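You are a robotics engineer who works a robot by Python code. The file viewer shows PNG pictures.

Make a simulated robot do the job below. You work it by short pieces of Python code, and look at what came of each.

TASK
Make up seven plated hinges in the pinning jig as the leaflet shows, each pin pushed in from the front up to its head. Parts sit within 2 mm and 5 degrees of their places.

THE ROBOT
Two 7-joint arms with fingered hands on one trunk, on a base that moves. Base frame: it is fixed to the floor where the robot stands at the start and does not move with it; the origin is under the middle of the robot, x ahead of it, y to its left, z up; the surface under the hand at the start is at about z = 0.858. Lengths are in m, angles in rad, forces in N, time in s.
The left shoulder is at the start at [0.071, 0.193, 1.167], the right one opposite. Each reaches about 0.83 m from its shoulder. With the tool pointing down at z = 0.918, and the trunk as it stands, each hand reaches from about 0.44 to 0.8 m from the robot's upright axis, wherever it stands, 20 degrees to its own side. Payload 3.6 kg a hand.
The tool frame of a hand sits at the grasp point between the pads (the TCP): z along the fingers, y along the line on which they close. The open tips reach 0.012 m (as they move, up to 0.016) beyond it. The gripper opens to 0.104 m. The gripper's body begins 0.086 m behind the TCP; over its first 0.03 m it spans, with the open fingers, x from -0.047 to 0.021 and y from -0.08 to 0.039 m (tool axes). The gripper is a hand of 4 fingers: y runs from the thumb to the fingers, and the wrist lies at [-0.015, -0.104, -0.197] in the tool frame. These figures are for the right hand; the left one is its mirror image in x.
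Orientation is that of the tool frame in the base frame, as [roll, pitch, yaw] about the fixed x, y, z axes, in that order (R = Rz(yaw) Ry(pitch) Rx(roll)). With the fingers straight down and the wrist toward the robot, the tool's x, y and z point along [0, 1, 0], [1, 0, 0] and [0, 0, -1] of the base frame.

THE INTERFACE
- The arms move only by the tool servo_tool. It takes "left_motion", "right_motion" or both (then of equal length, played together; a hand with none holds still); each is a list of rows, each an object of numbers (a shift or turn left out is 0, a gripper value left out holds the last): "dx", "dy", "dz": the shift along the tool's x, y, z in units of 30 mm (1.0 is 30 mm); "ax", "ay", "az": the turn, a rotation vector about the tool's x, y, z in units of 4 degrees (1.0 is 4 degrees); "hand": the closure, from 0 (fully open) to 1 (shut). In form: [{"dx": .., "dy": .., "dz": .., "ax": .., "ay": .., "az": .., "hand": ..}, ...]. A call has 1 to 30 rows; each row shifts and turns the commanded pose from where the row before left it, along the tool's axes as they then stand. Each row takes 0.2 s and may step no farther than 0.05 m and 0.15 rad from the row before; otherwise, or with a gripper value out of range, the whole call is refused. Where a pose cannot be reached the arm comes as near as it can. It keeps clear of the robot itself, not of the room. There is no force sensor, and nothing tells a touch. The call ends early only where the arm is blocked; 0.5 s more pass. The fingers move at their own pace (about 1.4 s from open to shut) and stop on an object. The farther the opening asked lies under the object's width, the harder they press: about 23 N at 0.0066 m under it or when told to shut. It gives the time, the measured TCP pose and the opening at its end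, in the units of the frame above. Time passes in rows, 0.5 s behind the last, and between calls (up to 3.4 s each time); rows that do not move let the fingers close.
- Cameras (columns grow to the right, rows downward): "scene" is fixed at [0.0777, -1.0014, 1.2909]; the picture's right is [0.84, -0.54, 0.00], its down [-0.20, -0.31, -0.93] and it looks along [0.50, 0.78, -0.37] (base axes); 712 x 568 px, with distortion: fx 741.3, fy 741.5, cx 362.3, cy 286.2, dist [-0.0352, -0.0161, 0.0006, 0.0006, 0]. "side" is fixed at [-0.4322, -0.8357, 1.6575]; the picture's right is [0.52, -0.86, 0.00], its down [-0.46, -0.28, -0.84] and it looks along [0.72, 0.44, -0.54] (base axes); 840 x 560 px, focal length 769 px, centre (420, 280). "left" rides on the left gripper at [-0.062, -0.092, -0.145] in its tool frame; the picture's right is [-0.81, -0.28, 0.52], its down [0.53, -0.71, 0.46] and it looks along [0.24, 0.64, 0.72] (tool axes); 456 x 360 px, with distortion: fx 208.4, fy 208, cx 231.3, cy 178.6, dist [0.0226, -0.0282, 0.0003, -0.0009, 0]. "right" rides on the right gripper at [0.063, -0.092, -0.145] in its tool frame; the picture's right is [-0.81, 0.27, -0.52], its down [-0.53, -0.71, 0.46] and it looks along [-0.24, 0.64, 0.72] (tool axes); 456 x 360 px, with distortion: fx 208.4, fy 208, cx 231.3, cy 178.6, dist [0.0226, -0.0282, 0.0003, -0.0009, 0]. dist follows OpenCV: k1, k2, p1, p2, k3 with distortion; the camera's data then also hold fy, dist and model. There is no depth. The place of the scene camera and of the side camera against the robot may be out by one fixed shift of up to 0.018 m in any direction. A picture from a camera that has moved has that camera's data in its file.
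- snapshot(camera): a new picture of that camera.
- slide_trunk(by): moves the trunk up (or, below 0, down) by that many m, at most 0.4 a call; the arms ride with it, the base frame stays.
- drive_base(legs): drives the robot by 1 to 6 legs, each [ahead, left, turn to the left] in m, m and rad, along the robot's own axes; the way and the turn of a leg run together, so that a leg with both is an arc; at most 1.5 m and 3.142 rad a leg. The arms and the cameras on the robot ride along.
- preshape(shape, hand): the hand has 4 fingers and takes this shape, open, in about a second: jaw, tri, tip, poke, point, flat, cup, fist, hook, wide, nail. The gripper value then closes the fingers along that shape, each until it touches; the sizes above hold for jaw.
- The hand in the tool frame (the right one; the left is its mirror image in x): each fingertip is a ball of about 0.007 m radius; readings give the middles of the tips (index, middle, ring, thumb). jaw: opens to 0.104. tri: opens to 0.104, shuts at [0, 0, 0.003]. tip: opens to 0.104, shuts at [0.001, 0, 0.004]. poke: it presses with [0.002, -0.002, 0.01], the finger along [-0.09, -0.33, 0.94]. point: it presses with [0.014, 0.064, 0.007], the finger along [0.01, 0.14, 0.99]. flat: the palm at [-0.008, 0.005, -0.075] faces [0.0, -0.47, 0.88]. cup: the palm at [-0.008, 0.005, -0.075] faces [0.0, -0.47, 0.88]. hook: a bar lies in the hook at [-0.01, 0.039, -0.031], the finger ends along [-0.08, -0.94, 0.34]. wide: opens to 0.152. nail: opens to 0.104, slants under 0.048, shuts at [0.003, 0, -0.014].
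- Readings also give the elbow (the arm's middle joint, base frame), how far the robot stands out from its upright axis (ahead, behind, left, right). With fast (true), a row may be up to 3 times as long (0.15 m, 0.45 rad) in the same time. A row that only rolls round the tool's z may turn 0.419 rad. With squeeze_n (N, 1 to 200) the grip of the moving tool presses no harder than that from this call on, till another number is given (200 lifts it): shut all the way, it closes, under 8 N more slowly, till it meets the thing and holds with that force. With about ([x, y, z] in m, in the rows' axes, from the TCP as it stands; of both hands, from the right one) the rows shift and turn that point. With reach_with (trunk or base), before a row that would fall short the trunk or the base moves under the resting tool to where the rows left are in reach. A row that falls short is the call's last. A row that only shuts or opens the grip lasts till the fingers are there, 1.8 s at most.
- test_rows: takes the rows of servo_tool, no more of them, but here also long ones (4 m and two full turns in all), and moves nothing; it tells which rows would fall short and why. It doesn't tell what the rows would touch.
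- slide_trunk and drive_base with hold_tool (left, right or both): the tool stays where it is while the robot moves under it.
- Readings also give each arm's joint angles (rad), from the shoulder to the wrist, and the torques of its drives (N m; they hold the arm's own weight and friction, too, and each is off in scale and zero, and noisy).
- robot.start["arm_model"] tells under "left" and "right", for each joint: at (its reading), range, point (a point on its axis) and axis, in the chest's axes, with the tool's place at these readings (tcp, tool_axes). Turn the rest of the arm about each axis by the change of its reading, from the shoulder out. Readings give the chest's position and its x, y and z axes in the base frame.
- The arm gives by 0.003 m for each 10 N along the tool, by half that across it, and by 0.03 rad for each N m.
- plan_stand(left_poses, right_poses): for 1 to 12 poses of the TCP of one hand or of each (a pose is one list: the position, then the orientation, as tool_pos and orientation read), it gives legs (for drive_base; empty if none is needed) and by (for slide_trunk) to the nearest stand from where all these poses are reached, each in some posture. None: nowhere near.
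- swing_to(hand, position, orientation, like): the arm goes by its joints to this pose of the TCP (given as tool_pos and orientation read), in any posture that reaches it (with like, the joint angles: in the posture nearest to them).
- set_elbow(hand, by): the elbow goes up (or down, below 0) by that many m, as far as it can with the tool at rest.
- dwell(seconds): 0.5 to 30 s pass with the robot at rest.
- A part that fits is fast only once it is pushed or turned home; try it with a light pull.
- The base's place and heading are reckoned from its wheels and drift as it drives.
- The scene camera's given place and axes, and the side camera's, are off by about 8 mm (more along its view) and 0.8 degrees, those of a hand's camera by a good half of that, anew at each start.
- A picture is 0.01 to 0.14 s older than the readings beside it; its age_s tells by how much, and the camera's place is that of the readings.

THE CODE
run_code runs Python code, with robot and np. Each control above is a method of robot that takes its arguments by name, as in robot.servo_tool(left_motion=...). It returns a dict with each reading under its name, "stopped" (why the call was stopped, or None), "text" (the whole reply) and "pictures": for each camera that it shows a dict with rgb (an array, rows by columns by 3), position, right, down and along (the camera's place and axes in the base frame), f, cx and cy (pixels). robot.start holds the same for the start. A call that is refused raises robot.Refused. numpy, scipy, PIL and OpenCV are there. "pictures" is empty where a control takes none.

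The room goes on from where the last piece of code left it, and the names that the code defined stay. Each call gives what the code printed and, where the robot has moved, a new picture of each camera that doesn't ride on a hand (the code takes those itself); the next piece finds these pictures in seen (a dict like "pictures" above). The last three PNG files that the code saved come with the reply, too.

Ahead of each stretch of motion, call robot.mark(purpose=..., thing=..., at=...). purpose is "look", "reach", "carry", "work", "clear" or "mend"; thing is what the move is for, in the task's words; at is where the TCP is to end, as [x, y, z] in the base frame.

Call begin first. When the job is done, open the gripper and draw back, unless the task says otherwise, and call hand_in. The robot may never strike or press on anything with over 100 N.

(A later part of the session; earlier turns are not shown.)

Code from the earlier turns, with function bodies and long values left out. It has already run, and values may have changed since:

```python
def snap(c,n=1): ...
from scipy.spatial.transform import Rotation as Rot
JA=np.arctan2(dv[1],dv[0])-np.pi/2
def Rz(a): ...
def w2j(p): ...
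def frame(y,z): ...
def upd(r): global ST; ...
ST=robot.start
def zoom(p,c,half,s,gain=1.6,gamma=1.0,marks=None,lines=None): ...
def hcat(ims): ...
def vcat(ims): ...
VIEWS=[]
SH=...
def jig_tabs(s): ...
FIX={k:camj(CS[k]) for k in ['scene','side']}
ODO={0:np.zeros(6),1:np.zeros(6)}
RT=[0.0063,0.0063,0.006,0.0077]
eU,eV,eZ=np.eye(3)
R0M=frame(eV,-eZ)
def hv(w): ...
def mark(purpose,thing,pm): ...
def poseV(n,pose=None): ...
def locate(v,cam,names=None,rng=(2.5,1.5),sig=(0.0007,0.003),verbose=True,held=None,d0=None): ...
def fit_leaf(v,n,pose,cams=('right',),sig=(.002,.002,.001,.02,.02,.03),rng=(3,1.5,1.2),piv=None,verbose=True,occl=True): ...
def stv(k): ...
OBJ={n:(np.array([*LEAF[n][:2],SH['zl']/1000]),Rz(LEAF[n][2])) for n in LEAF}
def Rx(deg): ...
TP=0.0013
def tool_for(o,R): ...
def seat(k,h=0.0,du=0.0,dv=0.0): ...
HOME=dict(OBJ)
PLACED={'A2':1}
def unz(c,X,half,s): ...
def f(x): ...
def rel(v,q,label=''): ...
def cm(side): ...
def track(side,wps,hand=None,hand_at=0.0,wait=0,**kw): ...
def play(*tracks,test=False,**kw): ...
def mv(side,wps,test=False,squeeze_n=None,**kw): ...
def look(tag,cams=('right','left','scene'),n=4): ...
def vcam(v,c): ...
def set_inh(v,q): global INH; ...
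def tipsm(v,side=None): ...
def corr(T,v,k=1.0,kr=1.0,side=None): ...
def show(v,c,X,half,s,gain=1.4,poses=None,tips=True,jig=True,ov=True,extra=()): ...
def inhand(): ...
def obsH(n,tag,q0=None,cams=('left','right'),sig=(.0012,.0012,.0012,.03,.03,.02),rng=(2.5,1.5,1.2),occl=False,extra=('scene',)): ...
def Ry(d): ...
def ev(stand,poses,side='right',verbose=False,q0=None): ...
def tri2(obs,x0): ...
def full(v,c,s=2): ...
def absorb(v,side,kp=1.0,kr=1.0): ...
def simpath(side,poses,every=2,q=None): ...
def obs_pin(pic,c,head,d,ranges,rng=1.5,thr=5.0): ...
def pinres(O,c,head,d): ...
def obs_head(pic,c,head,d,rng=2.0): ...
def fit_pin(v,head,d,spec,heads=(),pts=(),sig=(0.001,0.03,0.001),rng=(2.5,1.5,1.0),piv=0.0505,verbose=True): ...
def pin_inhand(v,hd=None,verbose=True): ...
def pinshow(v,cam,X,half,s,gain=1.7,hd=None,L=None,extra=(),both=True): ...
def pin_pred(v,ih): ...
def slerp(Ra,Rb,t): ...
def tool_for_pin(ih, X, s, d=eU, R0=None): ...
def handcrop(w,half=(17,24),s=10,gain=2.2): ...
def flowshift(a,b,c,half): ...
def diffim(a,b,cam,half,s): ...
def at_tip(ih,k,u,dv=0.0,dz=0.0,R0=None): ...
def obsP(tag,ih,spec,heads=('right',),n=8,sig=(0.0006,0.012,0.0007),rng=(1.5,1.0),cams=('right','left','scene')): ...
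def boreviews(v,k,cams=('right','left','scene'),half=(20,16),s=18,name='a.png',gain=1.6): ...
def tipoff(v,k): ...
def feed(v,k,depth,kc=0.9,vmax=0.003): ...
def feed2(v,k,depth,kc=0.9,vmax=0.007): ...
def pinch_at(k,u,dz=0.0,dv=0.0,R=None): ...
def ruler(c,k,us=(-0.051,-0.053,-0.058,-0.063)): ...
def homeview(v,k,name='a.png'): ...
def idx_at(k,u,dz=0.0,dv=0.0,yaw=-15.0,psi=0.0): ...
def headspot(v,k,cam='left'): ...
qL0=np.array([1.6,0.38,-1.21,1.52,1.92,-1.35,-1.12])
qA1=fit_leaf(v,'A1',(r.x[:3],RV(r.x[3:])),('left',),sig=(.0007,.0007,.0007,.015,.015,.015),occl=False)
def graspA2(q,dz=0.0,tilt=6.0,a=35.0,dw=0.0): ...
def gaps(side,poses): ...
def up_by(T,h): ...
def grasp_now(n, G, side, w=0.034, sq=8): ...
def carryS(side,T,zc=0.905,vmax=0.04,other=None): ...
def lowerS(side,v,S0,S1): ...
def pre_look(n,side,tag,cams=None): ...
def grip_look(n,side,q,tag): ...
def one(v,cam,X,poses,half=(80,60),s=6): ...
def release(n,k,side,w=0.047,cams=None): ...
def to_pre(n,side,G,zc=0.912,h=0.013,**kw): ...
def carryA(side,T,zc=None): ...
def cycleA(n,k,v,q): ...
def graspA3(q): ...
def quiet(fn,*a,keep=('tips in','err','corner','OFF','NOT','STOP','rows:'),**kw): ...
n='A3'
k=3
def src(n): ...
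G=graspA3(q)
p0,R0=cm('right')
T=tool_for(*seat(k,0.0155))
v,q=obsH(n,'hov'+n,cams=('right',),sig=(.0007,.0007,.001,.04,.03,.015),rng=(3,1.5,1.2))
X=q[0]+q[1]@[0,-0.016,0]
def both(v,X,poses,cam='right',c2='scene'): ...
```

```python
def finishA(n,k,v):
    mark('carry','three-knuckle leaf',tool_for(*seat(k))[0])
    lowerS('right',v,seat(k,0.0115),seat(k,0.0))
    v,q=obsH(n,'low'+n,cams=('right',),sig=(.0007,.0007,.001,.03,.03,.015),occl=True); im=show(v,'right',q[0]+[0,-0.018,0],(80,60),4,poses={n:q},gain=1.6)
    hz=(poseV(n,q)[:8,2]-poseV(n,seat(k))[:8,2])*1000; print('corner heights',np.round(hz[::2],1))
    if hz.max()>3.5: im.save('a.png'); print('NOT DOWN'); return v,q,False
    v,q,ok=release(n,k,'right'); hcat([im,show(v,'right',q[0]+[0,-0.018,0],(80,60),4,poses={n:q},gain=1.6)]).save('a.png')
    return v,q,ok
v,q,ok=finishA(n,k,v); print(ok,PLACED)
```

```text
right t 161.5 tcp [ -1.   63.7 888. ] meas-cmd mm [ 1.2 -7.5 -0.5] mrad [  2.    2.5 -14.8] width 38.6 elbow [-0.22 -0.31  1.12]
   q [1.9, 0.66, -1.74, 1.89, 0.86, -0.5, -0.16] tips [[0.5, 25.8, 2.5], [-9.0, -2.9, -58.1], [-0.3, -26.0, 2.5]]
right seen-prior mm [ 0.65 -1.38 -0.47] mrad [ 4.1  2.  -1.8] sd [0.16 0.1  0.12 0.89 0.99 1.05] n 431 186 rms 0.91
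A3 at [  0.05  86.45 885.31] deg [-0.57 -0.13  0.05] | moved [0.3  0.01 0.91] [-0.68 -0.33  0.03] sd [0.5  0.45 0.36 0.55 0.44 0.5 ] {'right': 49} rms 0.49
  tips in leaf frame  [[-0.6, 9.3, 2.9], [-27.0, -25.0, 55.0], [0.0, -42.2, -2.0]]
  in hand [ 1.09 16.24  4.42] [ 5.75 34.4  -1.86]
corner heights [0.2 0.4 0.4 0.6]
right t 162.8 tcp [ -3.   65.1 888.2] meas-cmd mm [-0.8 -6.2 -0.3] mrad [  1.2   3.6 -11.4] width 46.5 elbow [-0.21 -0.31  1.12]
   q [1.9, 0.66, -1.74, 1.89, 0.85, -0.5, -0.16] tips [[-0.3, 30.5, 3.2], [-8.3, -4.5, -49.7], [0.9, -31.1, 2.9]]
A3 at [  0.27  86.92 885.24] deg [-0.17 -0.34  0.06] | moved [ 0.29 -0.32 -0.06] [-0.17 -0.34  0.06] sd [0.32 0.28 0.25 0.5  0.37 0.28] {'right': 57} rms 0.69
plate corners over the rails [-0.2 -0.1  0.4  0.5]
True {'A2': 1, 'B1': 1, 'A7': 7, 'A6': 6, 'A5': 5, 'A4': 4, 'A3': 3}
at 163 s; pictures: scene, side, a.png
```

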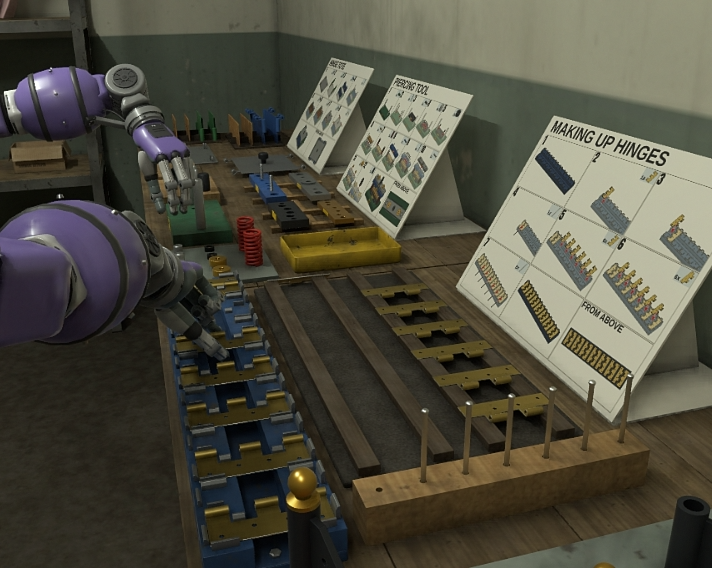

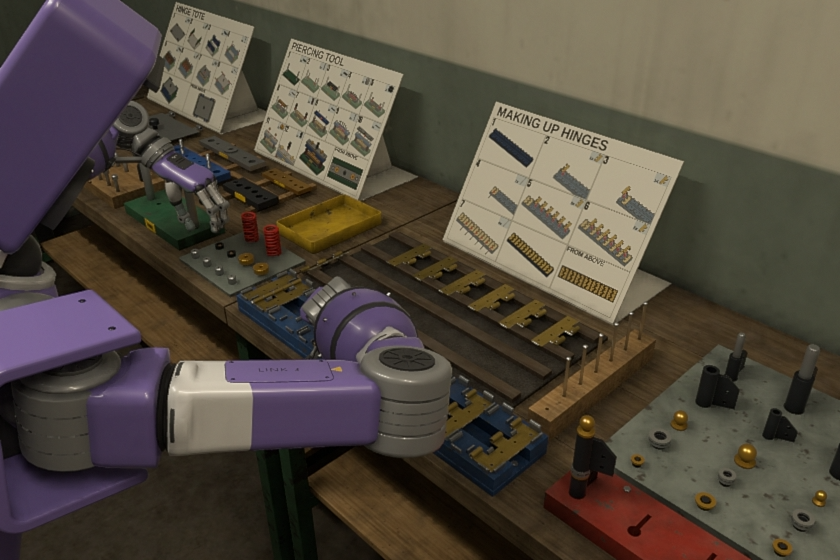

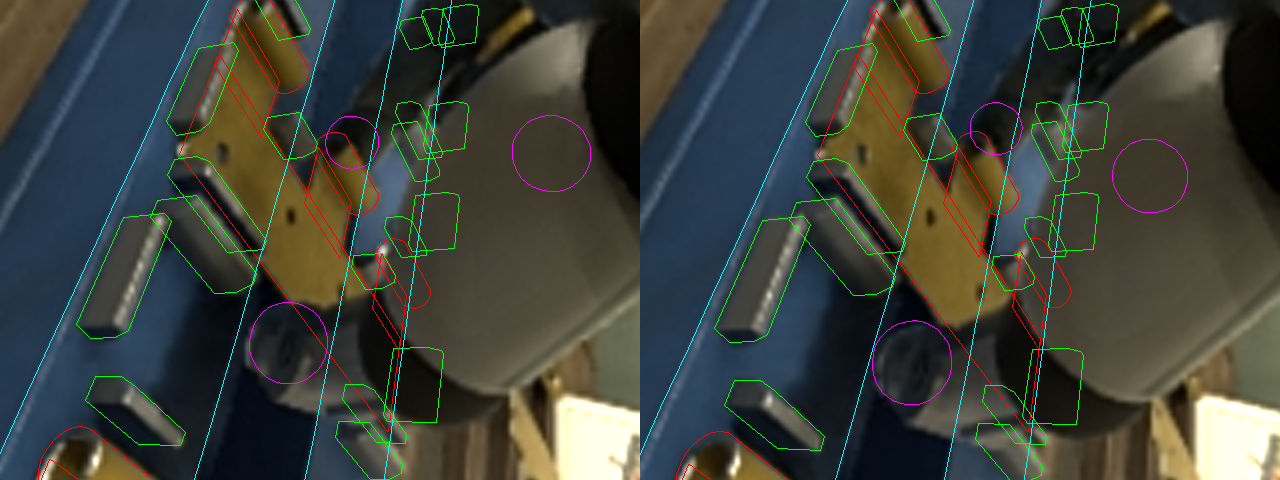

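```python
v=look('planA1',('left','scene','right'),n=6); locate(v,'left',rng=(6,3,1.5),sig=(0.003,0.008))
print({k_:np.round(x[0]*1000,1).tolist() for k_,x in HOME.items()}); print({k_:(np.round(x[0]*1000,1).tolist(),round(np.degrees(Rot.from_matrix(x[1]).as_rotvec())[2],1)) for k_,x in OBJ.items()})
print('TP',TP,'scene',FIX['scene'].C, list(FIX), qA1, cm('left'))
print(ST['text'])
X=qA1[0]+qA1[1]@[0,-0.016,0]
both(v,X,{'A1':qA1},cam='left'); full(v,'left').save('b.png')
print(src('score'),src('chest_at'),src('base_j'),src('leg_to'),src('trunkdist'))
```

```text
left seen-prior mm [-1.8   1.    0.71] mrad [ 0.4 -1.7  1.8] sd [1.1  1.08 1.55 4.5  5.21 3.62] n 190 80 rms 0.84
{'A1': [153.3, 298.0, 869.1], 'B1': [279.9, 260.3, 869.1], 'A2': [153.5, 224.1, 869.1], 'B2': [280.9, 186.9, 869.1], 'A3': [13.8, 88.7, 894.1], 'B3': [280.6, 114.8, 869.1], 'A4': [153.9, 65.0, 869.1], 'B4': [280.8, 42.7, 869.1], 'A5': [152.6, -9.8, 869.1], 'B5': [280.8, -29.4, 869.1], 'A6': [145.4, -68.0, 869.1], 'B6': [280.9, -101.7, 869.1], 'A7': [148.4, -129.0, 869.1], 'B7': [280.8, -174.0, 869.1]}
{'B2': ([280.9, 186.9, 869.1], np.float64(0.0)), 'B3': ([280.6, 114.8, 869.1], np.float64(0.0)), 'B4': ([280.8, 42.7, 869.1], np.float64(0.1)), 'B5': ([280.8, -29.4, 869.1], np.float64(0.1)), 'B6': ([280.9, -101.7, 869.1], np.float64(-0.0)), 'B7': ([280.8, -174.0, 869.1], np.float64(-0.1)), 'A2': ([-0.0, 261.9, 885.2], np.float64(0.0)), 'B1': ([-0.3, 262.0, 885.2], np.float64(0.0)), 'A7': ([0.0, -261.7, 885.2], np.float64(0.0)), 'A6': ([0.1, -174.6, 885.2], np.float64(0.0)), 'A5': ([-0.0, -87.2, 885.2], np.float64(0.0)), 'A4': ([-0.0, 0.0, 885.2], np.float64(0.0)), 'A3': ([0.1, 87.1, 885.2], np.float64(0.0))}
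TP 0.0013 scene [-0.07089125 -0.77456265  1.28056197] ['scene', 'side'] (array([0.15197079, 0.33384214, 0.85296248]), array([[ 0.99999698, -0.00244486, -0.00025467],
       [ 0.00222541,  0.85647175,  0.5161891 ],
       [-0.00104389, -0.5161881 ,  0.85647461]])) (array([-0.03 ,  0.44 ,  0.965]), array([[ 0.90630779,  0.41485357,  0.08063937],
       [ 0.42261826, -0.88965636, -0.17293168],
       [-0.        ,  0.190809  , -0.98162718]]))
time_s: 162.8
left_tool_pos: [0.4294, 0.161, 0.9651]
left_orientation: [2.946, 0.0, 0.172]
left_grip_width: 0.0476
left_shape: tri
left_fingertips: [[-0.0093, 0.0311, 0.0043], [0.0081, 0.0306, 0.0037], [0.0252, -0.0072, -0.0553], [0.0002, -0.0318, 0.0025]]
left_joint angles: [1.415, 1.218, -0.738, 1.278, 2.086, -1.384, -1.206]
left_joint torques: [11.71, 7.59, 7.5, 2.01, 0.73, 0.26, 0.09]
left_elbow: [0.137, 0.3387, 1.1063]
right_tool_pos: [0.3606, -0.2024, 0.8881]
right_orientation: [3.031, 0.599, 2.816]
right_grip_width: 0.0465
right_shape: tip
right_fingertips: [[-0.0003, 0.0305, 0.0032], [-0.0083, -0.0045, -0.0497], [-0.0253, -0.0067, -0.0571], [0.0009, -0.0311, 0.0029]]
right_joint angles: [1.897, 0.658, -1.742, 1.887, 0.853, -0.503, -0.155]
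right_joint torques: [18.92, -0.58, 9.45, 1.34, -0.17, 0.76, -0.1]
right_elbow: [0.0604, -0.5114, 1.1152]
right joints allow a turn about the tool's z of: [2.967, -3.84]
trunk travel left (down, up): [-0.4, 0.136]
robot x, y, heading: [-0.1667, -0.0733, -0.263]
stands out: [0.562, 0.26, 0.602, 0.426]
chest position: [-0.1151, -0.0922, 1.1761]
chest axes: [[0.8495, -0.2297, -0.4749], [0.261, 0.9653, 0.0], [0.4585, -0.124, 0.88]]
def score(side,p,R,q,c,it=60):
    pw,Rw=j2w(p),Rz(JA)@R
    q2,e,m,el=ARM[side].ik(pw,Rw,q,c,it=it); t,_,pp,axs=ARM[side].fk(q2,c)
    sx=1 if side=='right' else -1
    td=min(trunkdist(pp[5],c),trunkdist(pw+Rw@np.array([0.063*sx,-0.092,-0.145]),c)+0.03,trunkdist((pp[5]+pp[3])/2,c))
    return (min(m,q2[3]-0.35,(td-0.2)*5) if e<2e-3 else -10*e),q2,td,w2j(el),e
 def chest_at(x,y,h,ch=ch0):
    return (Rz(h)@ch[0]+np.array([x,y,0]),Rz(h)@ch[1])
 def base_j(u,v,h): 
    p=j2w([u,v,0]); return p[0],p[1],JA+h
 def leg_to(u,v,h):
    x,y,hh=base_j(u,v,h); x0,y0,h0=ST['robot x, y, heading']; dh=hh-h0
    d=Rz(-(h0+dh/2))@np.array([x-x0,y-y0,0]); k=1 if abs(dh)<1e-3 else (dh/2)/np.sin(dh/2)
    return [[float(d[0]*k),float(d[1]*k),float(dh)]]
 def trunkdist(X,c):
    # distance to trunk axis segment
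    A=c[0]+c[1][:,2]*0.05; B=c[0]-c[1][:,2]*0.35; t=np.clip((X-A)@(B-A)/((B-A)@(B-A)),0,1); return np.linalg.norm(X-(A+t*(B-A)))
at 163 s; pictures: a.png, b.png
```

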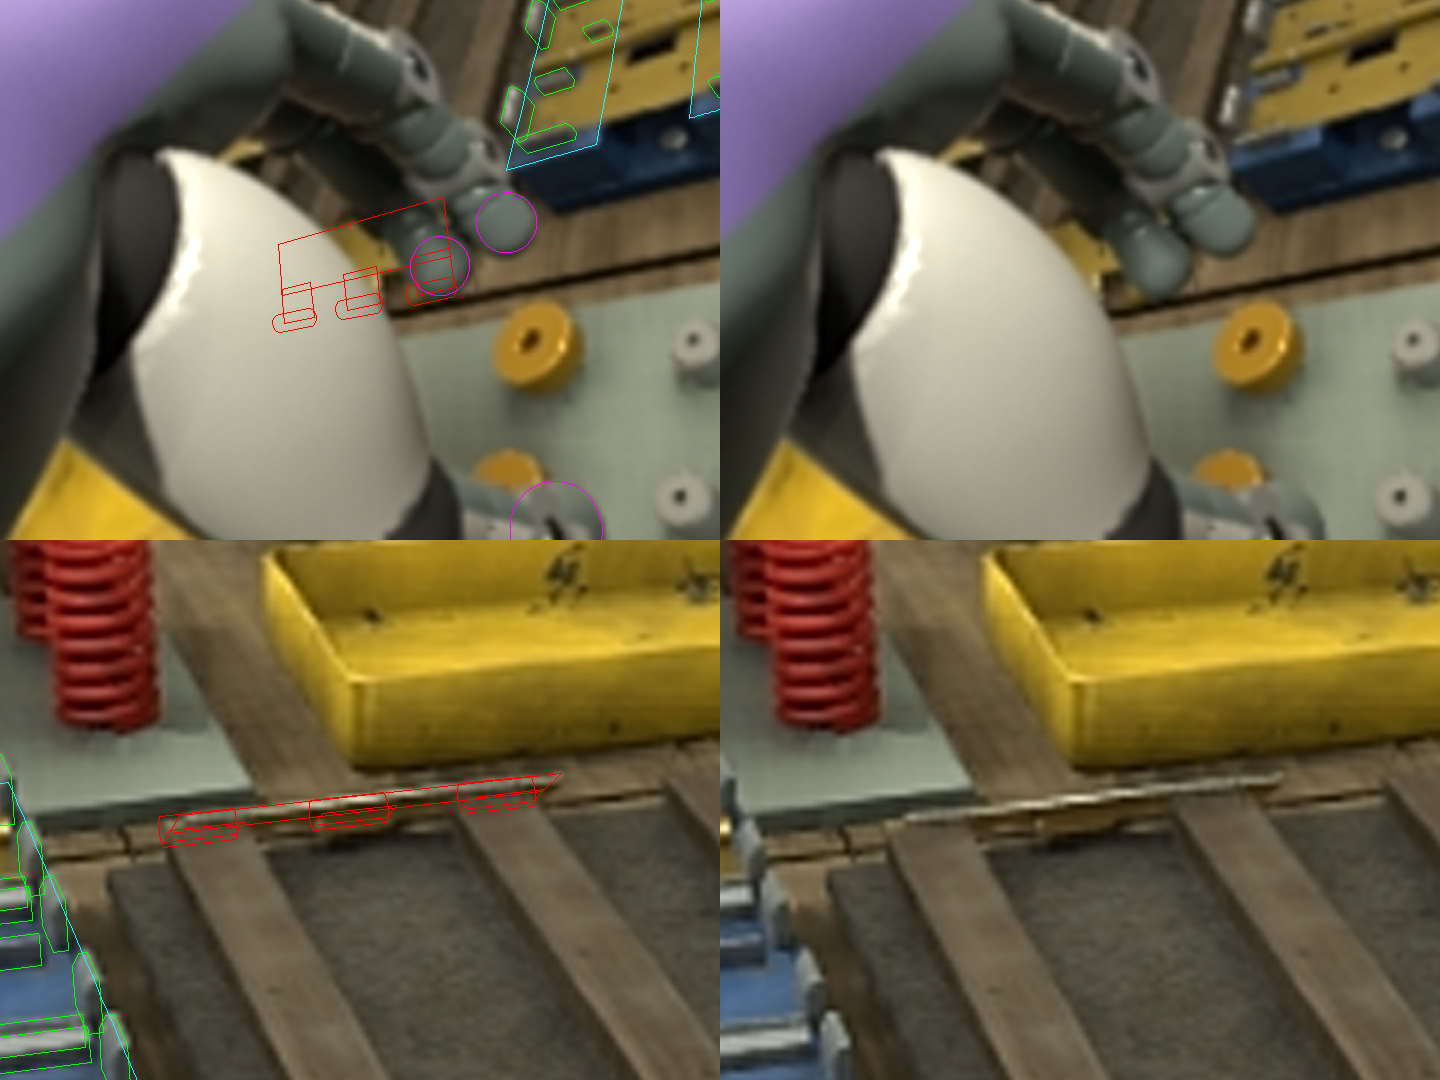

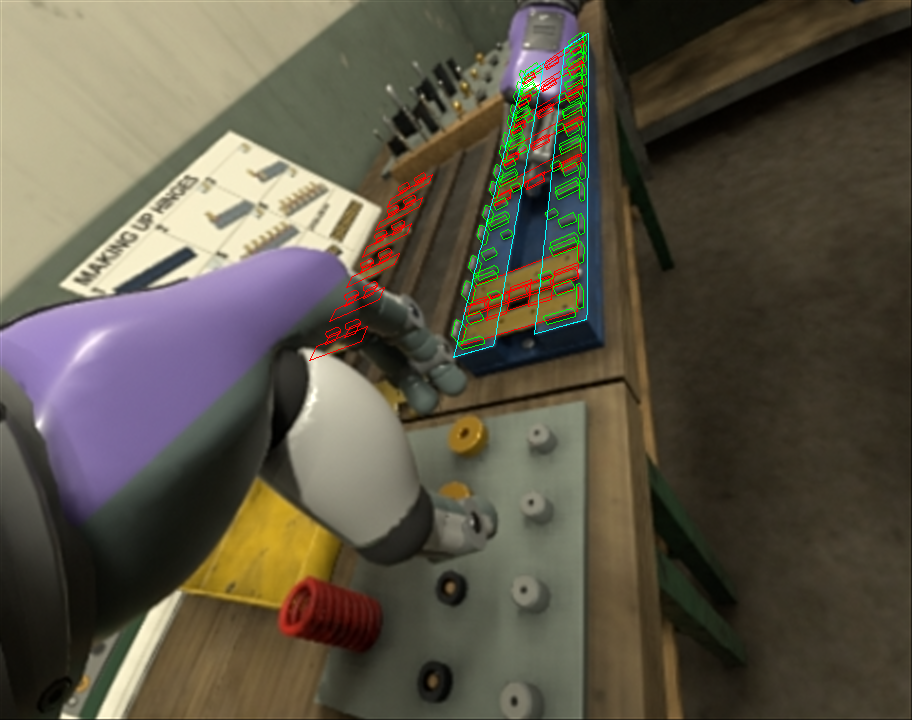

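```python
v['side']=snap('side',6)
Xs=np.array([0.11,0.41,0.88]); ims=[]
for cam,half,s in (('scene',(45,45),6),('side',(45,45),6),('left',(60,60),4.5)):
    c=vcam(v,cam); ims.append(zoom(v[cam],c.proj(Xs),half,s,1.4)); print(cam,c.proj(Xs))
hcat(ims).save('a.png')
RKN=frame(eU,-eZ); print(RKN)
qL=np.array(ST['left_joint angles'])
for stand in [(-0.545,0.05,0),(-0.40,0.02,-0.5),(-0.385,0,-0.52),(-0.42,0.05,-0.4),(-0.45,0.05,-0.3)]:
    print(stand,[(th,ev(stand,[([0.152,0.335,0.90],Rx(th)@RKN),([0.152,0.335,0.862],Rx(th)@RKN)],'left',q0=qL0),ev(stand,[([0,0.174,0.91],Rx(th+31)@RKN),([0,0.174,0.893],Rx(th+31)@RKN)],'left',q0=qL0)) for th in (-25,-12,0)])
```

```text
scene [259.73279334 253.30915974]
side [279.70861201 244.23962219]
left [188.65115645 239.22382051]
[[ 0.  1. -0.]
 [ 1.  0. -0.]
 [ 0.  0. -1.]]
(-0.545, 0.05, 0) [(-25, 0.5, 0.53), (-12, 0.65, 0.38), (0, 0.74, 0.28)]
(-0.4, 0.02, -0.5) [(-25, 0.51, -1.96), (-12, 0.43, -1.49), (0, 0.45, -0.8)]
(-0.385, 0, -0.52) [(-25, 0.42, -2.5), (-12, 0.42, -2.13), (0, 0.44, -1.16)]
(-0.42, 0.05, -0.4) [(-25, 0.68, -0.97), (-12, 0.57, -0.62), (0, 0.49, -0.26)]
(-0.45, 0.05, -0.3) [(-25, 0.83, -0.14), (-12, 0.72, 0.02), (0, 0.64, 0.09)]
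at 163 s; pictures: a.png
```

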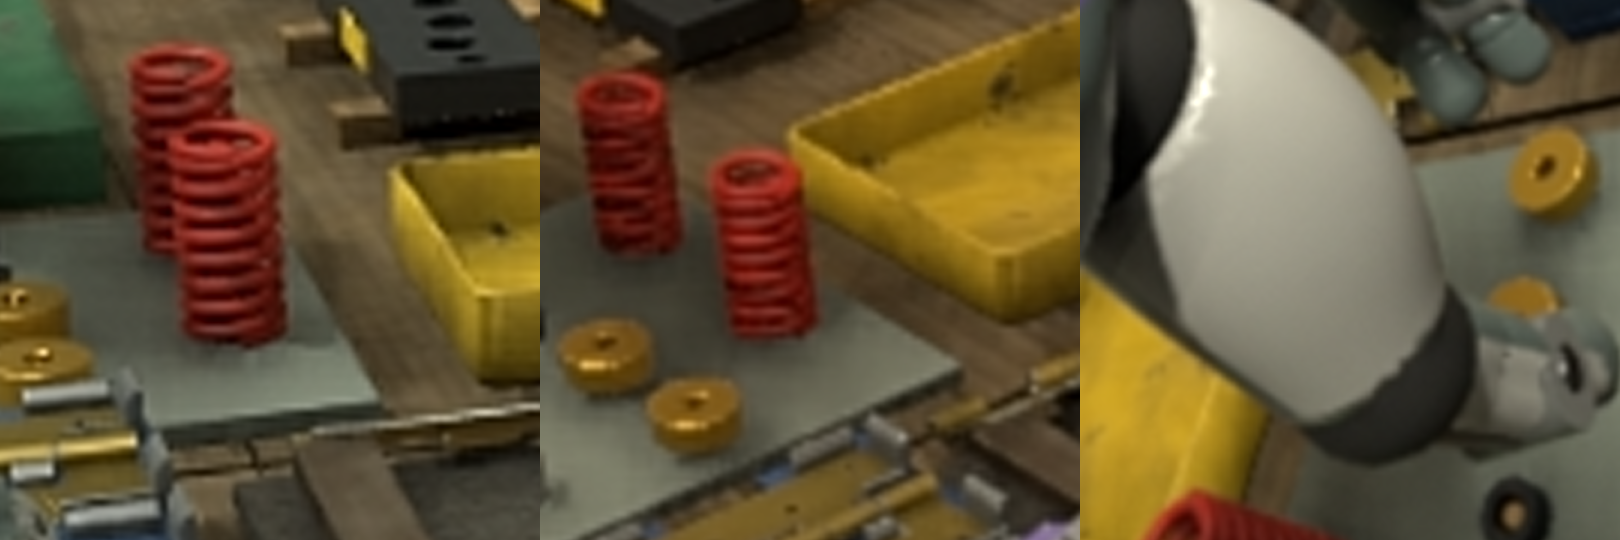

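```python
us=unz(FIX['scene'],Xs,(45,45),6); ud=unz(FIX['side'],Xs,(45,45),6)
SPR,e=tri2([(FIX['scene'],us(222,139)),(FIX['side'],ud(217,173))],Xs); print('spring top',SPR,e)
SPR2,e=tri2([(FIX['scene'],us(180,63)),(FIX['side'],ud(81,92))],Xs); print('spring2 top',SPR2,e)
KC=np.array([0,0,SH['zk']/1000]); PCK=np.array([0,0.0004,0.0033])
def graspK(q,th=19.0,dy=-0.0005,dz=0.0039):
    o,R=q; Rt=R@Rx(th)@Ry(1.5)@RKN; return o+R@(KC+[0,dy,dz])-Rt@PCK,Rt
G=graspK(qA1); print(G[0],np.round(G[1],3))
print('balls',[np.round((G[0]+G[1]@np.array(t))*1000,1) for t in ([0,0.019,0.0036],[0,-0.0198,0.003])])
print(Ry(1.5))
p0,R0=cm('left')
trL=track('left',[(np.array([0.10,0.355,0.945]),slerp(R0,G[1],0.8)),(G[0]+[0,0,0.05],G[1]),up_by(G,0.014)],hand=hv(0.0245),hand_at=-1,vmax=0.04,blend=0.015)
simpath('left',trL[1])
pr,Rr_=cm('right')
PARKR=(np.array([-0.15,-0.24,1.0]),Rz(np.radians(-35))@Ry(-25)@R0M)
for yaw in (0,-20,-40,-60): print(yaw,ev((-0.545,0.05,0),[(PARKR[0],Rz(np.radians(yaw))@Ry(-25)@R0M)],'right',verbose=True,q0=np.array(ST['right_joint angles'])))
print([ (k_,x) for k_,x in ODO.items()], [np.round(w2j(np.r_[vv['st']['robot x, y, heading'][:2],0]),3).tolist()+[round(vv['st']['robot x, y, heading'][2]-JA,3)] for vv in VIEWS[::12] if 'st' in vv])
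print(robot.start['stands out'] if 'stands out' in robot.start else robot.start.keys())
```

```text
spring top [0.10015544 0.41951126 0.91674229] 0.08267794435329279
spring2 top [0.1008118  0.50132106 0.91641482] 0.10863695524218997
[0.15165866 0.33757704 0.86221689] [[-0.002  1.    -0.027]
 [ 0.978 -0.003 -0.209]
 [-0.209 -0.027 -0.978]]
balls [array([170.6, 336.8, 858.2]), array([131.8, 337. , 859.8])]
[[ 0.99965732  0.          0.02617695]
 [ 0.          1.          0.        ]
 [-0.02617695  0.          0.99965732]]
0 tcp [-25 437 964] wrist [ -73  568 1138] elbow [-359  529 1108] m 0.66 e 0.0000 [ 1.4   1.23 -0.73  1.3   2.08 -1.35 -1.16]
2 tcp [  0 420 960] wrist [ -62  545 1136] elbow [-349  524 1102] m 0.76 e 0.0000 [ 1.41  1.19 -0.74  1.33  1.98 -1.24 -0.94]
4 tcp [ 33 399 955] wrist [ -44  509 1133] elbow [-331  514 1096] m 0.88 e 0.0000 [ 1.46  1.13 -0.79  1.36  1.8  -1.13 -0.61]
6 tcp [ 67 377 950] wrist [ -22  471 1132] elbow [-307  499 1093] m 0.95 e 0.0000 [ 1.53  1.04 -0.86  1.36  1.59 -1.06 -0.26]
8 tcp [101 355 943] wrist [   5  430 1130] elbow [-277  477 1091] m 0.96 e 0.0000 [ 1.61  0.93 -0.93  1.31  1.38 -1.05  0.08]
10 tcp [144 340 917] wrist [  45  399 1108] elbow [-241  439 1086] m 0.98 e 0.0000 [ 1.66  0.77 -0.99  1.1   1.23 -1.03  0.26]
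12 tcp [152 338 884] wrist [  53  394 1076] elbow [-235  426 1074] m 0.99 e 0.0000 [ 1.63  0.72 -1.    1.02  1.21 -0.97  0.27]
13 tcp [152 338 876] wrist [  53  394 1068] elbow [-235  425 1071] m 0.98 e 0.0000 [ 1.62  0.71 -1.    1.01  1.2  -0.96  0.26]
[-0.15 -0.24  1.  ] 0.31 td 0.466 [ 1.95  1.7  -1.4   2.2   2.08 -0.98 -1.36] elbow [-0.49 -0.46  1.17]
0 0.31
[-0.15 -0.24  1.  ] 0.15 td 0.425 [ 1.9   1.76 -1.35  2.37  1.73 -0.83 -0.8 ] elbow [-0.5  -0.45  1.18]
-20 0.15
[-0.15 -0.24  1.  ] 0.01 td 0.379 [ 1.83  1.74 -1.28  2.51  1.28 -0.89 -0.12] elbow [-0.5  -0.46  1.18]
-40 0.01
[-0.15 -0.24  1.  ] -0.41 td 0.346 [ 1.78  1.62 -1.21  2.51  0.99 -1.19  0.43] elbow [-0.46 -0.46  1.17]
-60 -0.41
[(0, array([0.00045601, 0.00264268, 0.00000005, 0.00000943, 0.00023726, 0.00212033])), (1, array([-0.00107928,  0.00190963,  0.00005974, -0.00007106,  0.00033402, -0.00169088])), (2, array([-0.00107928,  0.00190963,  0.00005974, -0.00007106,  0.00033402, -0.00169088]))] [[-0.401, 0.168, 0.0, np.float64(0.257)], [-0.386, 0.124, 0.0, np.float64(0.526)], [-0.386, 0.124, 0.0, np.float64(0.526)], [-0.386, 0.124, 0.0, np.float64(0.526)], [-0.545, 0.055, 0.0, np.float64(-0.008)], [-0.545, 0.055, 0.0, np.float64(-0.008)], [-0.545, 0.055, 0.0, np.float64(-0.008)], [-0.545, 0.055, 0.0, np.float64(-0.008)]]
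[0.557, 0.26, 0.275, 0.498]
at 163 s; pictures: none, as the robot has not moved
```

```python
PARKR=(np.array([-0.115,-0.28,0.99]),Rz(np.radians(10))@Ry(-30)@R0M)
pr,Rr_=cm('right')
trR=track('right',[(pr+[0,0,0.035],Rr_),PARKR],vmax=0.045,blend=0.01,acc=0.014); print(len(trR[1]),gaps('right',trR[1])); simpath('right',trR[1],every=4)
r=play(trR,trL,test=True)
assert 'short' not in r['text'].split('\n')[0] or 'none' in r['text'].split('\n')[0].lower(), r['text'][:300]
```

```text
13 {'post': 121, 'pins': 216}
0 tcp [ -2  71 901] wrist [-102  -48 1061] elbow [-214 -311 1119] m 0.62 e 0.0000 [ 1.9   0.65 -1.71  1.89  0.9  -0.53 -0.2 ]
4 tcp [-41 -50 946] wrist [-129 -170 1113] elbow [-300 -403 1149] m 0.42 e 0.0000 [ 1.98  1.06 -1.65  2.09  1.46 -0.57 -0.79]
8 tcp [ -92 -208  976] wrist [-165 -326 1151] elbow [-425 -452 1161] m 0.47 e 0.0000 [ 1.86  1.5  -1.41  2.05  2.09 -0.88 -1.56]
12 tcp [-115 -280  990] wrist [-181 -397 1168] elbow [-464 -456 1170] m 0.59 e 0.0000 [ 1.81  1.62 -1.32  1.93  2.26 -1.08 -1.81]
14 rows: every row is in reach
at 163 s; pictures: scene, side
```

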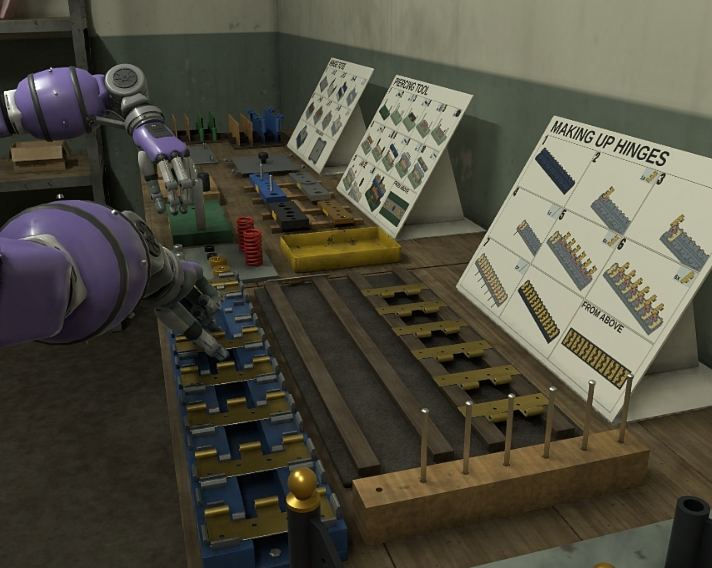

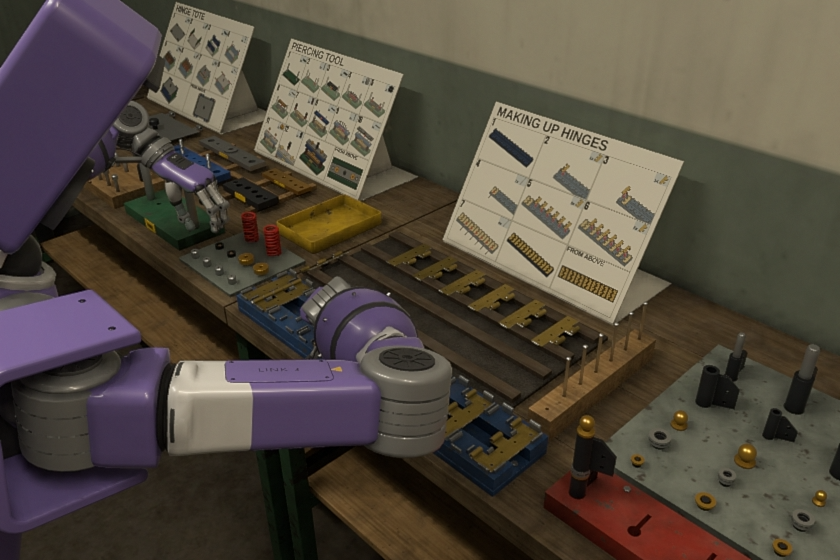

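```python
HS='left'; n='A1'; k=2
mark('reach','three-knuckle leaf',G[0])
upd(robot.preshape(shape='tip',hand='left'))
play(trR,trL,squeeze_n=8)
v=look('preA1',('left','scene'),n=6); locate(v,'left',rng=(6,3,1.5),sig=(0.002,0.005))
q=fit_leaf(v,n,qA1,('left',),sig=(.002,.002,.002,.03,.01,.02),rng=(4,2,1.2)); rel(v,q); print(tipsm(v))
X=q[0]+q[1]@[0,-0.012,0]
both(v,X,{n:q},cam='left'); full(v,'left').save('b.png')
```

```text
right t 167.0 tcp [-118.7 -283.8  990.2] meas-cmd mm [-3.7 -3.8  0.2] mrad [  2.2   0.3 -12.7] width 47.3 elbow [-0.47 -0.46  1.16]
   q [2.18, 1.64, -1.67, 1.93, 2.24, -1.1, -1.79] tips [[-0.3, 30.5, 3.2], [-9.2, -4.0, -47.0], [0.9, -31.1, 2.9]]
left t 167.0 tcp [154.2 330.5 877.2] meas-cmd mm [ 2.6 -7.   1. ] mrad [-1.3 -2.3 -9.5] width 23.5 elbow [-0.23  0.42  1.07]
   q [1.64, 0.7, -1.04, 1.0, 1.23, -0.94, 0.26] tips [[-1.4, 18.6, 4.6], [9.7, -3.8, -47.6], [-0.8, -19.2, 3.4]]
left seen-prior mm [ 1.83  2.2  -0.27] mrad [-7.  -2.4  0.4] sd [0.15 0.17 0.43 1.32 2.4  0.87] n 32 349 rms 0.89
A1 at [152.89 332.84 851.94] deg [-32.7    0.12   0.28] | moved [ 0.98 -0.7  -0.54] [-1.62  0.13  0.11] sd [0.48 0.14 0.94 0.83 0.5  0.24] {'left': 55} rms 1.05
  tips in leaf frame  [[19.1, -6.7, 18.8], [-2.2, -14.5, 72.0], [-18.7, -6.8, 20.9]]
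[[172.0, 337.4, 871.3], [150.8, 359.5, 920.4], [134.2, 338.3, 873.3]]
at 167 s; pictures: scene, side, a.png, b.png
```

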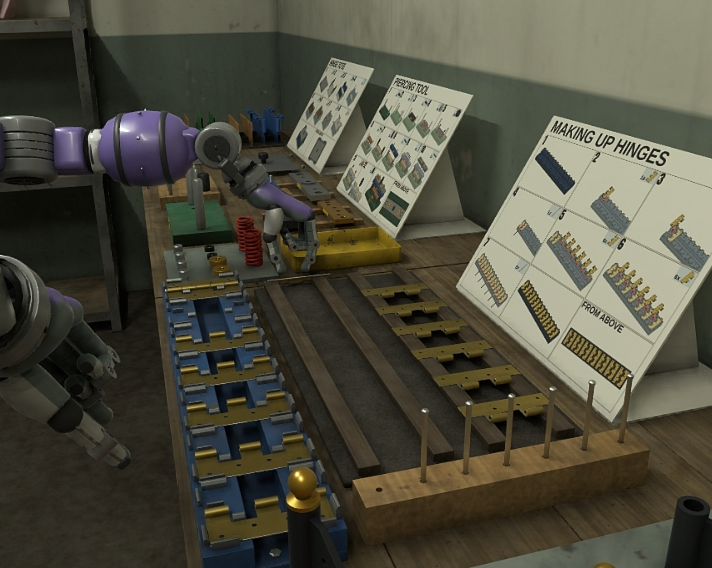

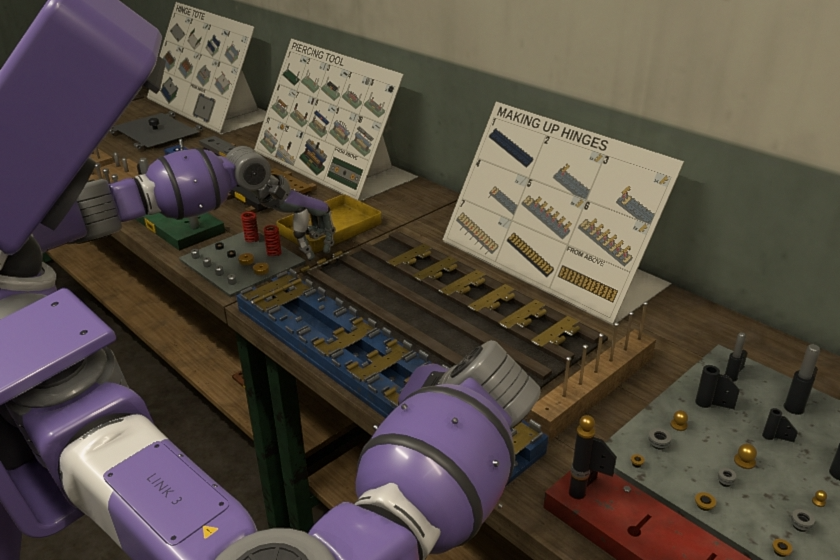

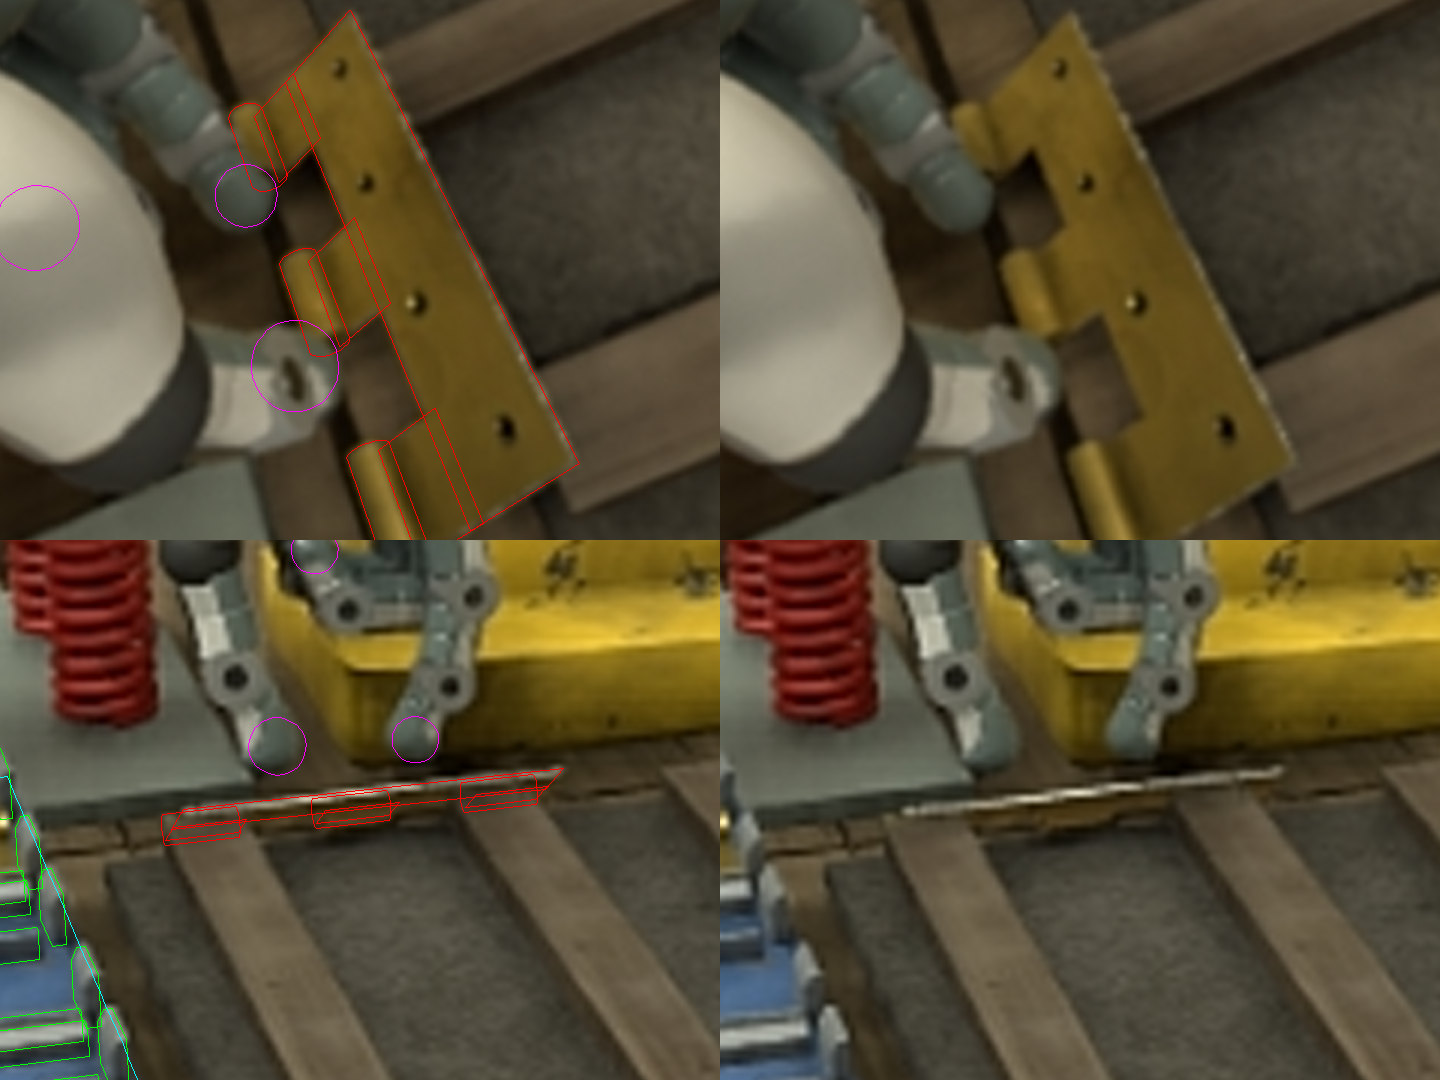

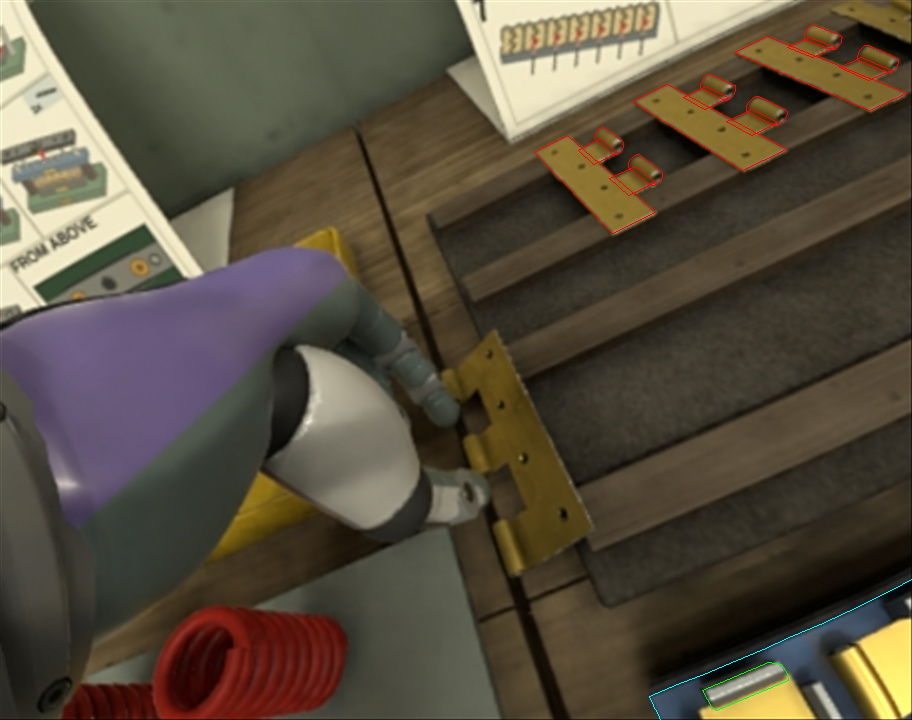

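```python
v['side']=snap('side',8)
q2=fit_leaf(v,n,q,('left','scene'),sig=(.002,.002,.002,.03,.01,.02),rng=(2,1.5,1.2)); rel(v,q2)
cl=vcam(v,'left'); X0=np.array([0.115,0.335,0.853])
def grid(c,z):
    L=[]
    for u in (0.08,0.1,0.12,0.14): L.append((c.proj(np.c_[np.full(5,u),np.linspace(0.32,0.36,5),np.full(5,z)]),(0,255,255)))
    for vv in (0.32,0.34,0.36): L.append((c.proj(np.c_[np.linspace(0.08,0.14,5),np.full(5,vv),np.full(5,z)]),(0,255,255)))
    return L
ims=[]
for cam,half,s in (('left',(60,60),5),('scene',(30,30),10),('side',(30,30),10)):
    c=vcam(v,cam); ims.append(vcat([zoom(v[cam],c.proj(X0),half,s,2.2,lines=L) for L in (grid(c,0.851),[])]))
hcat(ims).save('a.png')
```

```text
A1 at [152.85 332.77 851.9 ] deg [-33.1    0.21   0.3 ] | moved [-0.03  0.    0.07] [-0.4   0.09 -0.01] sd [0.48 0.14 0.94 0.82 0.5  0.23] {'left': 55, 'scene': 0} rms 1.02
  tips in leaf frame  [[19.1, -6.8, 18.8], [-2.3, -15.0, 72.0], [-18.7, -6.9, 20.9]]
at 167 s; pictures: a.png
```

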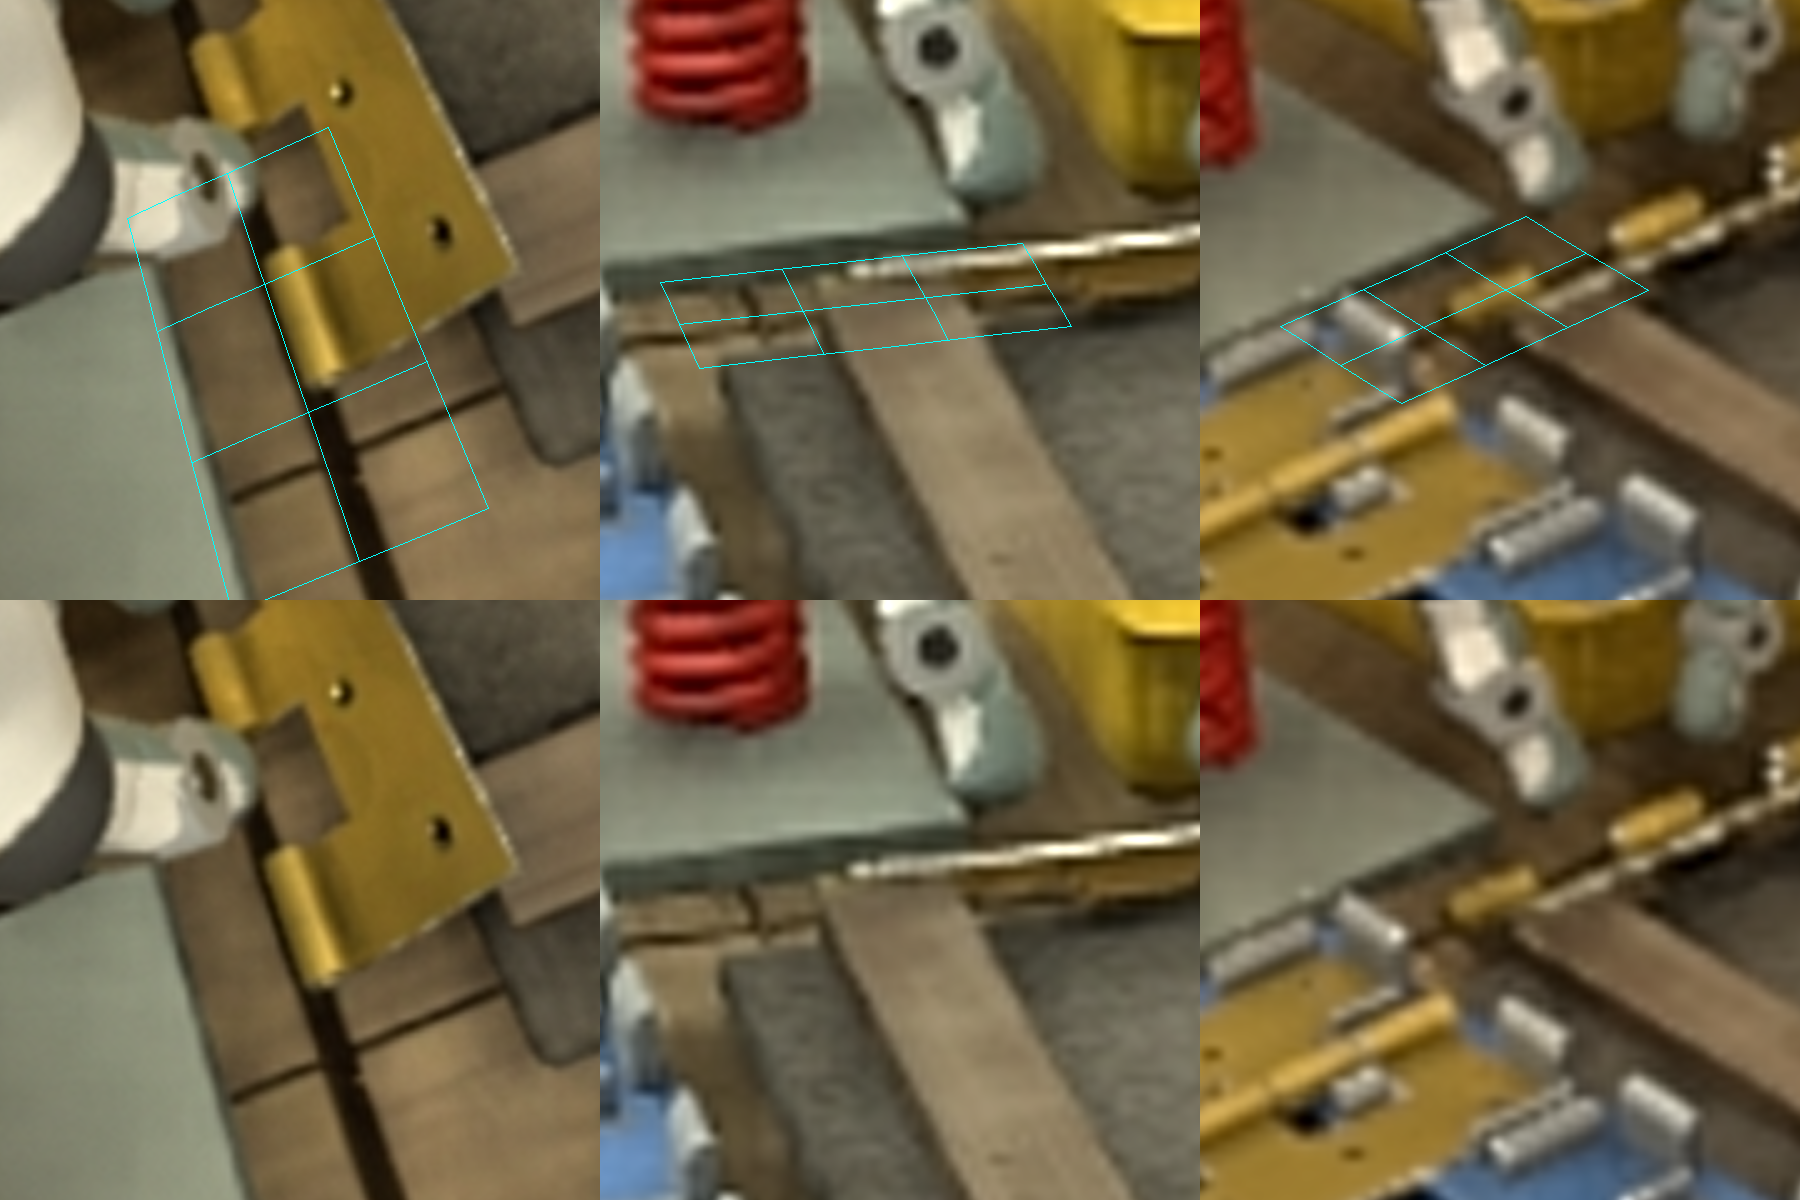

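```python
ul=unz(cl,X0,(60,60),5); us=unz(FIX['scene'],X0,(30,30),10); ud=unz(FIX['side'],X0,(30,30),10)
print('plate corner',tri2([(cl,ul(153,265)),(FIX['scene'],us(368,217)),(FIX['side'],ud(295,218))],X0))
print('plate corner',tri2([(cl,ul(153,265)),(FIX['scene'],us(368,217))],X0))
print('plank/seam far side',tri2([(cl,ul(318,462)),(FIX['scene'],us(157,324))],X0))
print('mat corner',tri2([(cl,ul(548,470)),(FIX['scene'],us(120,357))],X0))
print('rail end',tri2([(cl,ul(516,327)),(FIX['scene'],us(222,305))],X0))
print('knuckle centre',q2[0]+q2[1]@KC)
X=q2[0]+q2[1]@[0,-0.012,0]
vcat([hcat([show(v,c,X,(45,25),9,poses={n:q2},gain=1.8,jig=False),show(v,c,X,(45,25),9,ov=False,gain=1.8)]) for c in ('scene','side')]).save('a.png')
```

```text
plate corner (array([0.12876487, 0.35578574, 0.85741685]), np.float64(0.9787983260443411))
plate corner (array([0.12863906, 0.3558019 , 0.85759808]), np.float64(1.061387670790225))
plank/seam far side (array([0.09349684, 0.34141473, 0.84920728]), np.float64(0.5279749929432))
mat corner (array([0.08118611, 0.30994812, 0.85645993]), np.float64(0.453314706189758))
rail end (array([0.09729758, 0.30548561, 0.8649262 ]), np.float64(0.26995642050349034))
knuckle centre [0.15285378 0.3343101  0.8542668 ]
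at 167 s; pictures: a.png
```

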